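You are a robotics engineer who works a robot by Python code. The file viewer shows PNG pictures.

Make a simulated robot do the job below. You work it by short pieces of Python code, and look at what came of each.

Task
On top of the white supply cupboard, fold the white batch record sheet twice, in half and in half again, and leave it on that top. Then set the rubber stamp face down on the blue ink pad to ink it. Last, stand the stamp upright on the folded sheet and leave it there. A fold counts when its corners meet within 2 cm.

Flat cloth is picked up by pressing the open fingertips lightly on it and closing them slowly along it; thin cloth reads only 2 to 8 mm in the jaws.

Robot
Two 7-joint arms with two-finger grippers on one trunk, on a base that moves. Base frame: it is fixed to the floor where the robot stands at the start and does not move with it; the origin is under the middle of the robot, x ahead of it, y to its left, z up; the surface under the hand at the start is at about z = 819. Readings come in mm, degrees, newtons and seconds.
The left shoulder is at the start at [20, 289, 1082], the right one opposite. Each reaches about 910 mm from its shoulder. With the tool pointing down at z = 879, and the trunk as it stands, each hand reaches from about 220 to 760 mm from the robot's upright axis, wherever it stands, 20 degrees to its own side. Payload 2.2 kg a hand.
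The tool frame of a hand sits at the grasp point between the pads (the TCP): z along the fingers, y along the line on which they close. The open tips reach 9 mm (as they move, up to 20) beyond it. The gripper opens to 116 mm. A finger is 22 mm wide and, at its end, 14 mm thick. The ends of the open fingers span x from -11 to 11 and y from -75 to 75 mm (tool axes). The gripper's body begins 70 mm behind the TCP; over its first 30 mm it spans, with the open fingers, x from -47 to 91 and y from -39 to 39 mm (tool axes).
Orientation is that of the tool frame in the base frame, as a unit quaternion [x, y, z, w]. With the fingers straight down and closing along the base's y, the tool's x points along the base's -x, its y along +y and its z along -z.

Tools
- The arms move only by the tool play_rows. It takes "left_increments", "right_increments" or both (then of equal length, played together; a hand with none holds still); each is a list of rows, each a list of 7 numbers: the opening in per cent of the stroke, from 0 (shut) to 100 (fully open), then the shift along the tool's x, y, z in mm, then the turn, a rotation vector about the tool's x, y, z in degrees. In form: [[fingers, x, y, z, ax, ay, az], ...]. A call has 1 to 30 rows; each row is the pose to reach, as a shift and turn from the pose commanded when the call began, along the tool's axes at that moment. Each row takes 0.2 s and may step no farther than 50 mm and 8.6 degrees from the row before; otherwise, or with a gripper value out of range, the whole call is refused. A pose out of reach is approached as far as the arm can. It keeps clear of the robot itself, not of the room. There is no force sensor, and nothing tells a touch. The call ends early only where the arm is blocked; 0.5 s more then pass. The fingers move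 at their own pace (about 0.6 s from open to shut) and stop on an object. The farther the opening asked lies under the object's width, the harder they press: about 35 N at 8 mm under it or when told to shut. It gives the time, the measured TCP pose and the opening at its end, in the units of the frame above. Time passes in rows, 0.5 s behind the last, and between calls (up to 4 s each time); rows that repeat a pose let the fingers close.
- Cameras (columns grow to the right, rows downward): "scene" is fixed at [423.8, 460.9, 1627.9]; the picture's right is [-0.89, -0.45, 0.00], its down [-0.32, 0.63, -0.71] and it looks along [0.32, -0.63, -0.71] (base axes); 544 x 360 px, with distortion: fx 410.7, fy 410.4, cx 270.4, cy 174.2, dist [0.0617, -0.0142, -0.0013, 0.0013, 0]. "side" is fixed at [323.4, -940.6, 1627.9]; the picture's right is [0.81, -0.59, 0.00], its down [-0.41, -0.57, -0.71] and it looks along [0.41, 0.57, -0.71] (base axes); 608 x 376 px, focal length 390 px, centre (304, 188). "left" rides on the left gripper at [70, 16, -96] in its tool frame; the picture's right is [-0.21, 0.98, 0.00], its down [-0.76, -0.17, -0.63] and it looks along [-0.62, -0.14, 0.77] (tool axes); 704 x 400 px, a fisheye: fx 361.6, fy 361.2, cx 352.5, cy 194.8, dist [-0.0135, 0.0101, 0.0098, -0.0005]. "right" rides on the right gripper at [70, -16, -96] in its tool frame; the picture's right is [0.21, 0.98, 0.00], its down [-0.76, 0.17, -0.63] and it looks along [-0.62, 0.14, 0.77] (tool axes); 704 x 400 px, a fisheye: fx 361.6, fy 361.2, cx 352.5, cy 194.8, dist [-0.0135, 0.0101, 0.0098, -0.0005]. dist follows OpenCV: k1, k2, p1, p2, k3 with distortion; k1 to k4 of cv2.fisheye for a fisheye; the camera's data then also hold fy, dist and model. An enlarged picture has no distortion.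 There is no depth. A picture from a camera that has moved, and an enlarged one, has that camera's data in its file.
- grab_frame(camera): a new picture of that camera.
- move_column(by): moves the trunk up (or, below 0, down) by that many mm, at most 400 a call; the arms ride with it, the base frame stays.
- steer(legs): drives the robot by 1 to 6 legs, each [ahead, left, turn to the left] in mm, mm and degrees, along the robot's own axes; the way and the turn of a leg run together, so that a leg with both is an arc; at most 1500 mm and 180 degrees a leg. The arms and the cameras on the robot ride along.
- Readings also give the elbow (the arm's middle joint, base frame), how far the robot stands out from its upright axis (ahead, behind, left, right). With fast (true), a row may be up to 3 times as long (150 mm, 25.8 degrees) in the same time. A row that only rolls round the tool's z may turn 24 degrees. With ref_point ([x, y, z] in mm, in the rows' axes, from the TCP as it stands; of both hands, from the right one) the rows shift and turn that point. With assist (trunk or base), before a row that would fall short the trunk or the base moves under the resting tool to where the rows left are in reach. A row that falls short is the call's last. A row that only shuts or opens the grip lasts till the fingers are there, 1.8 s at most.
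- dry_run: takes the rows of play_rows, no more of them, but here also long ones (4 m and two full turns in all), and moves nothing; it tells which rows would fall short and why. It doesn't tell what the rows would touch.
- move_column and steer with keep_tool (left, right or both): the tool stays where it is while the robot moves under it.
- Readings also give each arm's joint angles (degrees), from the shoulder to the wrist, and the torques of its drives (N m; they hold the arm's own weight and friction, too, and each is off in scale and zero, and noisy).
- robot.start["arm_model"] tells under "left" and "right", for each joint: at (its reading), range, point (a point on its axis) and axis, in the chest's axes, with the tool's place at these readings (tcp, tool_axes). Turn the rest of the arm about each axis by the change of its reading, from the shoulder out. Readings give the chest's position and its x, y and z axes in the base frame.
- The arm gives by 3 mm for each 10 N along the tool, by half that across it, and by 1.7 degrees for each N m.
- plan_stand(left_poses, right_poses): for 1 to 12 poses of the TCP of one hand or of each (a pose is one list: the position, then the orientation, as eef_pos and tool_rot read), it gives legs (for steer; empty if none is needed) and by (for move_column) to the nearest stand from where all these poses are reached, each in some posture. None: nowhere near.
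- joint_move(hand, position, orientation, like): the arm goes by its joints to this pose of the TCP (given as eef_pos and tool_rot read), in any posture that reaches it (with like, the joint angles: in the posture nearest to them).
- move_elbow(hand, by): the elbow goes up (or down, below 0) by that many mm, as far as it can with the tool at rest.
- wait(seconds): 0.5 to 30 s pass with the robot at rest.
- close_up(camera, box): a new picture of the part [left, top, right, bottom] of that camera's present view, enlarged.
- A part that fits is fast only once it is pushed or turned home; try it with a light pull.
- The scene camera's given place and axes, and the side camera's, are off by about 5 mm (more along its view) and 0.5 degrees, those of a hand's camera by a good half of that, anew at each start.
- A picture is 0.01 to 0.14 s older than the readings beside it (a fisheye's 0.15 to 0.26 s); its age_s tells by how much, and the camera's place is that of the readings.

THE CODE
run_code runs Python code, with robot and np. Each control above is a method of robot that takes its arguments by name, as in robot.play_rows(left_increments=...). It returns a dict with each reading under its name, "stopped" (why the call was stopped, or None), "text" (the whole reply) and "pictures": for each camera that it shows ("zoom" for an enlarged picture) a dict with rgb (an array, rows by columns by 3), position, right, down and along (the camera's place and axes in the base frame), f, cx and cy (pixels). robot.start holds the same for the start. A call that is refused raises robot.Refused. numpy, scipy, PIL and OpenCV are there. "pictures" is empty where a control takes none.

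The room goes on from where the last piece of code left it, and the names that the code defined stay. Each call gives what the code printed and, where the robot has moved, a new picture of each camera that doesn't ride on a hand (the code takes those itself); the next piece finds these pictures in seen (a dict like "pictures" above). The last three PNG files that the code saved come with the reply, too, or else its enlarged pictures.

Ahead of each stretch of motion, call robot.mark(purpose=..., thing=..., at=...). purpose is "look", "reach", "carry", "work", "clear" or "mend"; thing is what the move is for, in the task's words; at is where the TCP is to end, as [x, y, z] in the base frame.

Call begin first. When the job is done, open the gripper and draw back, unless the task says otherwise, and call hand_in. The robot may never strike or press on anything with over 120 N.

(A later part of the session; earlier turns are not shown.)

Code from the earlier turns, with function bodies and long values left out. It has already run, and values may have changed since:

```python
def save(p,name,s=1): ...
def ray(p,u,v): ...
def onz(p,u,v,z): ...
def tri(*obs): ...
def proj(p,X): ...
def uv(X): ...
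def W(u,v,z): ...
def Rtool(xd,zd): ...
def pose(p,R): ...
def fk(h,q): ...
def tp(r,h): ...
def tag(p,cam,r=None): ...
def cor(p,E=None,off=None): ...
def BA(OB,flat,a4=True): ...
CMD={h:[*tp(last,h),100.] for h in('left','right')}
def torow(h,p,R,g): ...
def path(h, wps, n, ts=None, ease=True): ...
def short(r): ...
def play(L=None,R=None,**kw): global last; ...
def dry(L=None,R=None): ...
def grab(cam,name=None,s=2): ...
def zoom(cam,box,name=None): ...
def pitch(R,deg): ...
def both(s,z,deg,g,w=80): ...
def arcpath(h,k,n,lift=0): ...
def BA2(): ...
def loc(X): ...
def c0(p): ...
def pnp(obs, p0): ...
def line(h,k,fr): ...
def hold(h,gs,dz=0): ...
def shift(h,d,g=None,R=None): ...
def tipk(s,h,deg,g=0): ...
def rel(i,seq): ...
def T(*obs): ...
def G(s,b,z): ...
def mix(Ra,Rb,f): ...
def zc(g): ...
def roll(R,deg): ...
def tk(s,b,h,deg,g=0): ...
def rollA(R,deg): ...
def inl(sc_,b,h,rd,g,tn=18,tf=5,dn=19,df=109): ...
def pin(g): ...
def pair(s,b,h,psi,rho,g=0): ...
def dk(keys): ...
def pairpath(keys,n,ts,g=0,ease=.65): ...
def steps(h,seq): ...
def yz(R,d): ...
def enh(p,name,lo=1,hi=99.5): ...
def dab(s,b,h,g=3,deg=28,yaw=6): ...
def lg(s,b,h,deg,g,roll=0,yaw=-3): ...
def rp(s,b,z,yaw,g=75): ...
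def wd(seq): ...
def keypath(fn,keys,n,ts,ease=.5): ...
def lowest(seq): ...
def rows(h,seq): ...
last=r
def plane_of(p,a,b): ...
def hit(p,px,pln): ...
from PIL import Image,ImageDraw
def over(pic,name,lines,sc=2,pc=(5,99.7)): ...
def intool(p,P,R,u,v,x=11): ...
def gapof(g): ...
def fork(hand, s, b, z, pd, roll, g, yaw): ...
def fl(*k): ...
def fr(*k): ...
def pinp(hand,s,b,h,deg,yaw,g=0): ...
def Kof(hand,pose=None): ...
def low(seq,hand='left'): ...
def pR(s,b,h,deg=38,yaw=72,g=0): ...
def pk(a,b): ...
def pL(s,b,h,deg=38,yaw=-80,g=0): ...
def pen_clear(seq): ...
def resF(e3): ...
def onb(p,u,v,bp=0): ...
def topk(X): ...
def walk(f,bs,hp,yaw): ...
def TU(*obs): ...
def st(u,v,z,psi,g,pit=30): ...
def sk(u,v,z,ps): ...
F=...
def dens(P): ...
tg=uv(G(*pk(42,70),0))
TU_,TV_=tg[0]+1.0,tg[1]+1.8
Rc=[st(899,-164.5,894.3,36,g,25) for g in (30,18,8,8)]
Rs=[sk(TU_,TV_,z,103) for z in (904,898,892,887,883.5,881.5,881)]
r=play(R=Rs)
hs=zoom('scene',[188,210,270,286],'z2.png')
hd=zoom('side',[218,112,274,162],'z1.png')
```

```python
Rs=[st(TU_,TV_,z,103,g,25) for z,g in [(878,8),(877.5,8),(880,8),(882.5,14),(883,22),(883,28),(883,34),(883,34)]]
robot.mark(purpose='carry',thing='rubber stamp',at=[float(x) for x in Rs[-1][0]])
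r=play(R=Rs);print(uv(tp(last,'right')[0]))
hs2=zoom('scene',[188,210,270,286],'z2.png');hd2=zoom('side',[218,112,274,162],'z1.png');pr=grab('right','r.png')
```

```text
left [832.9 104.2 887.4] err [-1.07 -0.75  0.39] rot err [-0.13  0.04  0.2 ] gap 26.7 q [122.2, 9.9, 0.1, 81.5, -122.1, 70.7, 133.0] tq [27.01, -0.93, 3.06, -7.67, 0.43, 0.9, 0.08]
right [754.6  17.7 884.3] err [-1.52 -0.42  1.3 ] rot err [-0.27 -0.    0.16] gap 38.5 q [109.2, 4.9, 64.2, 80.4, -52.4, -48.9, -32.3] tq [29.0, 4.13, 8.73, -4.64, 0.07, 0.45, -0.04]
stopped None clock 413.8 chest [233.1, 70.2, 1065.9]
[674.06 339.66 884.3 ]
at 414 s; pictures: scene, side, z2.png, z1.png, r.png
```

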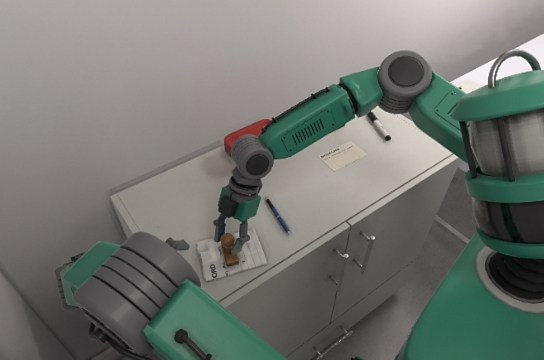

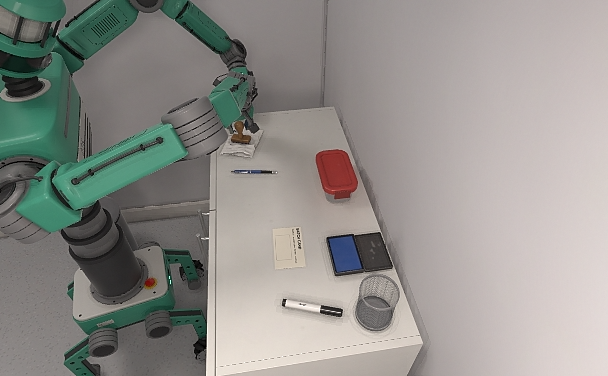

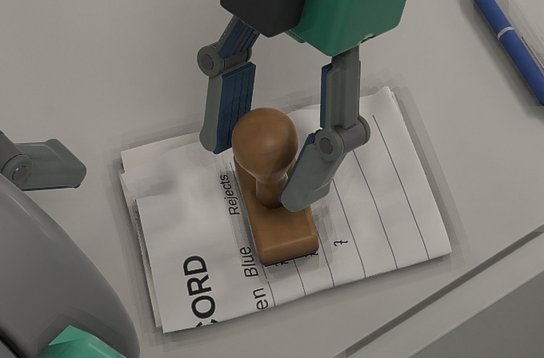

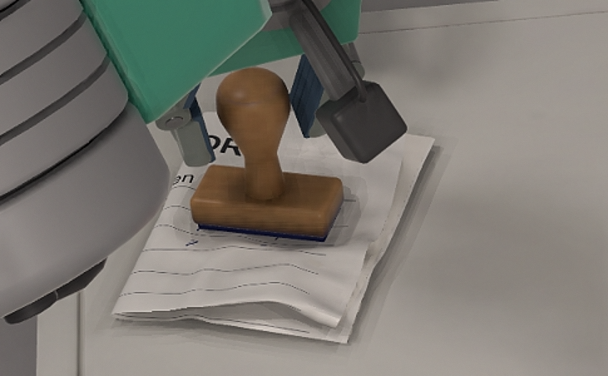

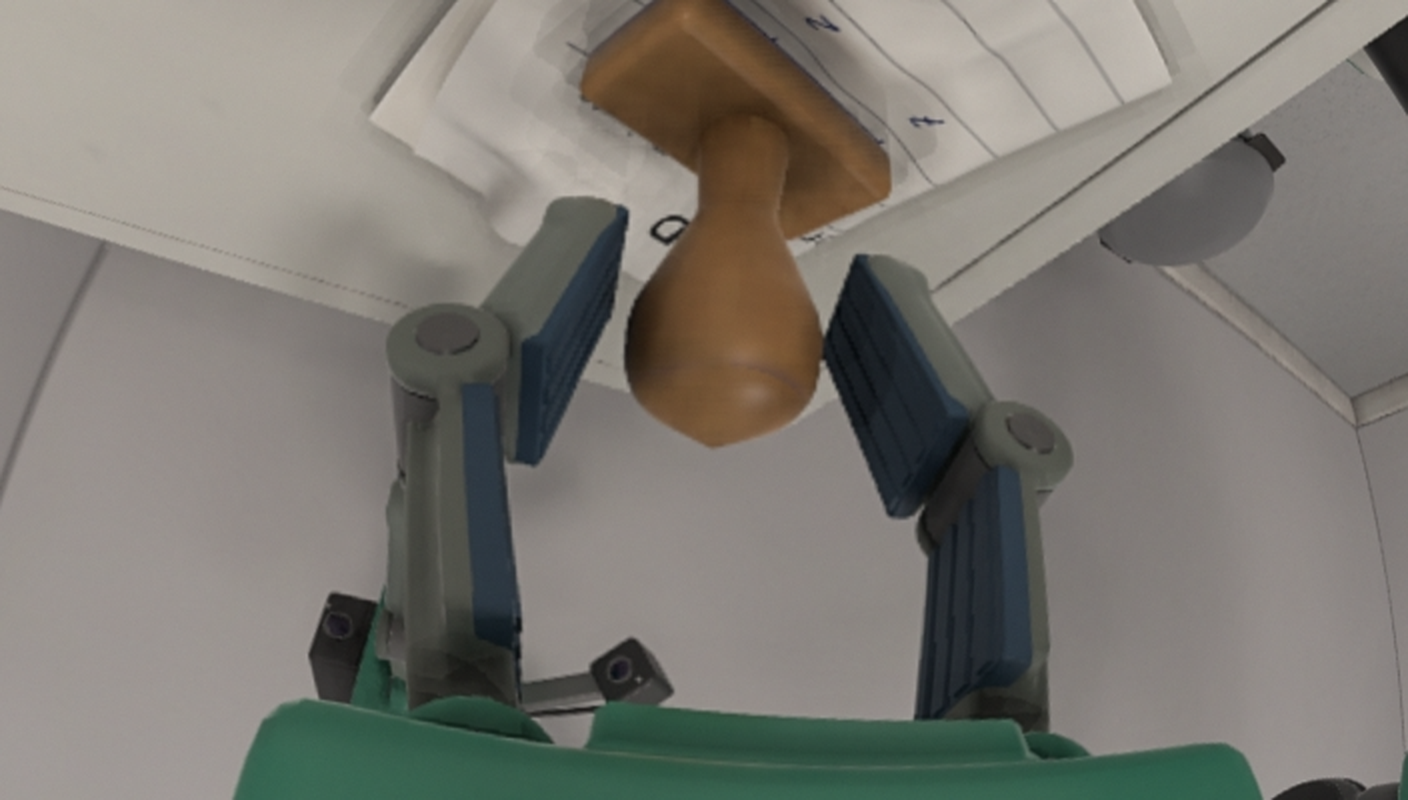

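```python
p0,Rg,_=CMD['right'];zt=Rg.apply([0,0,1])
Rs=path('right',[(p0-22*zt,Rg,50),(p0-60*zt,Rg,62),(W(625,190,1000),yz(Rg,-20),70)],13,[1,2,4.2])
pl0,Rl0,_=CMD['left']
Ls=path('left',[(pl0+W(-15,15,40),Rl0,40),(pl0+W(-110,40,105),yz(Rl0,15),60)],13,[1,2.8])
print(steps('right',Rs),steps('left',Ls),wd(Ls));r=dry(Ls,Rs)
if 'every row is in reach' in r['text']:
    robot.mark(purpose='clear',thing='rubber stamp',at=[float(x) for x in Rs[-1][0]])
    r=play(Ls,Rs);print(uv(r['left_elbow']))
    hs3=zoom('scene',[188,210,270,286],'z2.png');hd3=zoom('side',[218,112,274,162],'z1.png');pr=grab('right','r.png')
```

```text
(np.float64(28.0), np.float64(3.8)) (np.float64(18.1), np.float64(2.4)) [579, 578, 575, 571, 567, 554, 538, 519, 500, 481, 464, 450, 441]
every row is in reach
left [751.4 188.1 993.4] err [-0.36 -0.16  1.39] rot err [-0.16 -0.07  0.01] gap 68.1 q [150.5, 15.4, -10.7, 113.3, -117.6, 62.8, 130.2] tq [19.09, -4.94, 2.92, -7.44, 0.39, 0.99, 0.13]
right [ 643.1  -98.1 1001.1] err [-2.98 -1.65  1.1 ] rot err [ 0.12 -0.22 -0.19] gap 79.8 q [134.5, 27.3, 58.0, 113.3, -53.8, -44.7, -4.7] tq [21.54, 0.33, 8.32, -6.43, -0.02, 0.45, -0.05]
stopped None clock 417.4 chest [230.6, 70.7, 1065.2]
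[ 317.58  584.75 1354.7 ]
at 417 s; pictures: scene, side, z2.png, z1.png, r.png
```

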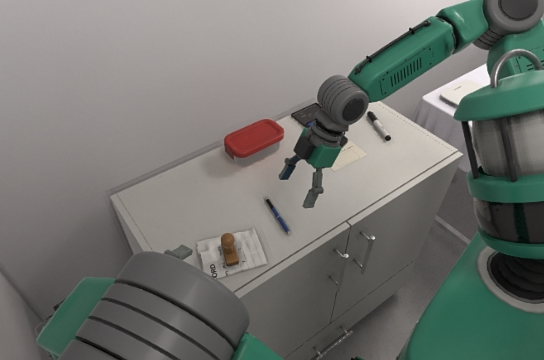

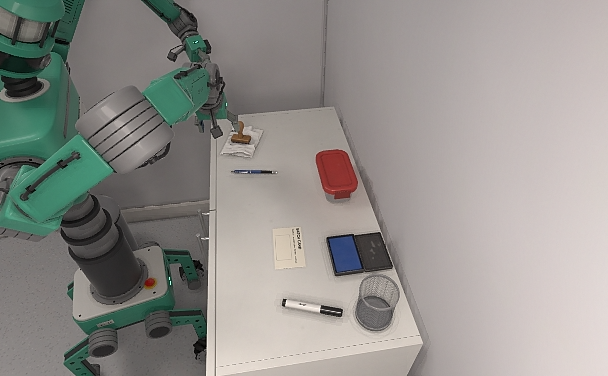

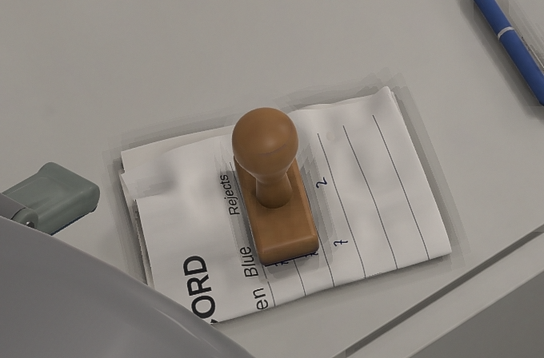

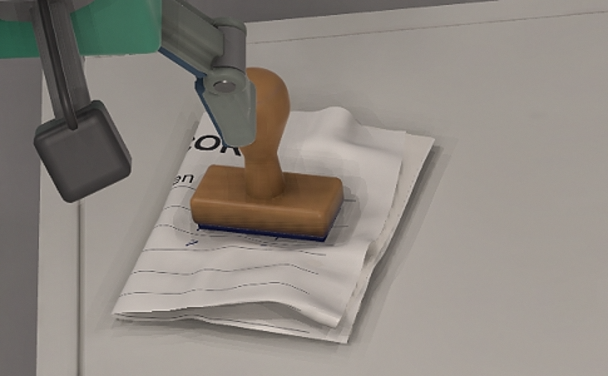

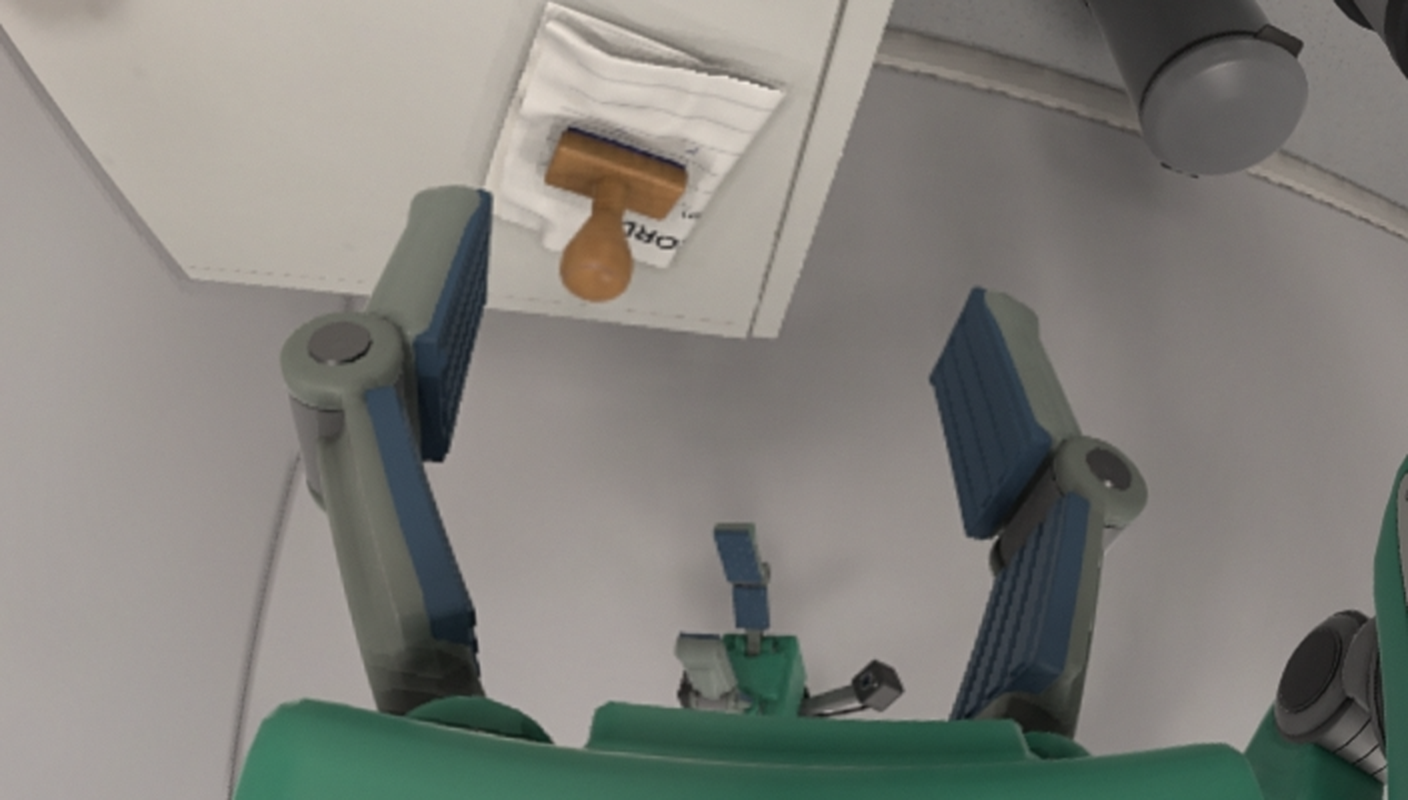

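```python
f1=zoom('scene',[192,234,214,254],'z1.png');f2=zoom('side',[250,121,270,137],'z2.png')
print('tubeU',T((hd3,336,327),(hs3,389,88)),'tubeL',loc(onz(c0(hd3),346,344,820)))
print('foldR',T((hd3,111,315),(hs3,451,255)))
b_,_=T((hd3,252,104),(hs3,265,139));n_,_=T((hd3,265,193),(hs3,272,196));print('ball',b_,'neck',n_,'tilt',np.degrees(np.arctan2(np.linalg.norm((b_-n_)[:2]),(b_-n_)[2])))
a=robot.start['pictures']['side']['rgb'];b=grab('side')['rgb']
Image.fromarray(np.hstack([a[90:376,180:440],b[90:376,180:440]])).resize((1300,715),Image.LANCZOS).save('z3.png')
```

```text
tubeU (array([-111.9 ,  -88.32,  827.26]), [1.1, 1.1]) tubeL [-109.79  -92.4   820.  ]
foldR (array([-204.75,  -51.76,  820.15]), [0.1, 0.1])
ball [-131.64   -0.18  881.87] neck [-131.42   -0.43  834.74] tilt 0.40825489068533505
at 417 s; pictures: z1.png, z2.png, z3.png
```

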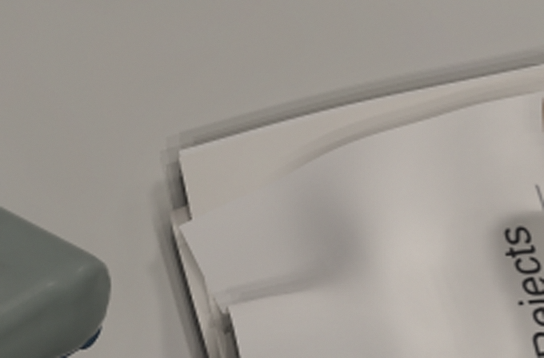

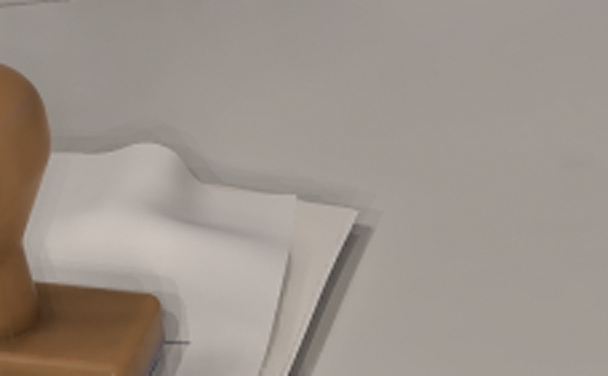

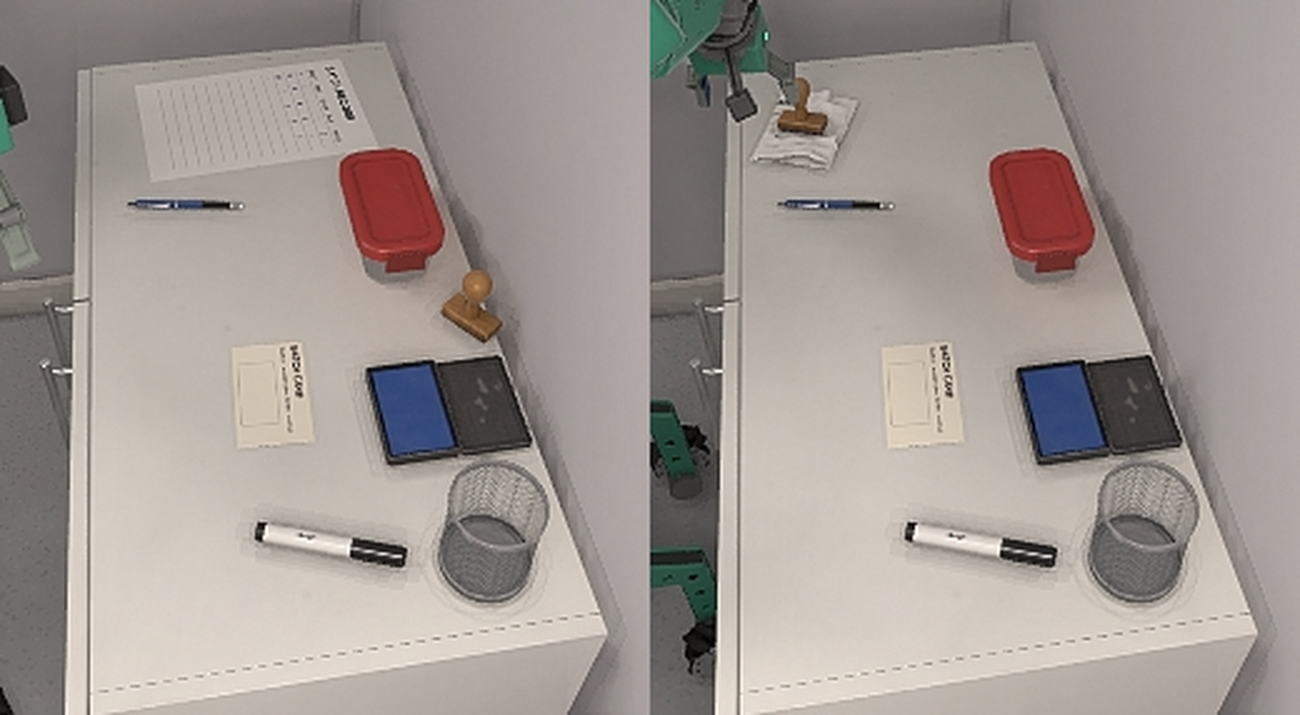

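```python
c1_=T((f2,297,195),(f1,178,227));c2_=T((f2,358,211),(f1,179,151));c4_=loc(onz(c0(f1),171,213,820));print(c1_,c2_,c4_)
for a,b,n in[(c1_[0],c2_[0],'1-2'),(c1_[0],c4_,'1-4'),(c2_[0],c4_,'2-4')]: print(n,round(np.linalg.norm(a-b),1))
```

```text
(array([-64.46,  46.2 , 822.79]), [0.0, 0.0]) (array([-52.46,  38.29, 822.41]), [0.1, 0.1]) [-59.72  44.81 820.  ]
1-2 14.4
1-4 5.7
2-4 10.0
at 417 s; pictures: none, as the robot has not moved
```

Request:
hand_in()

```text
Handed in.
```

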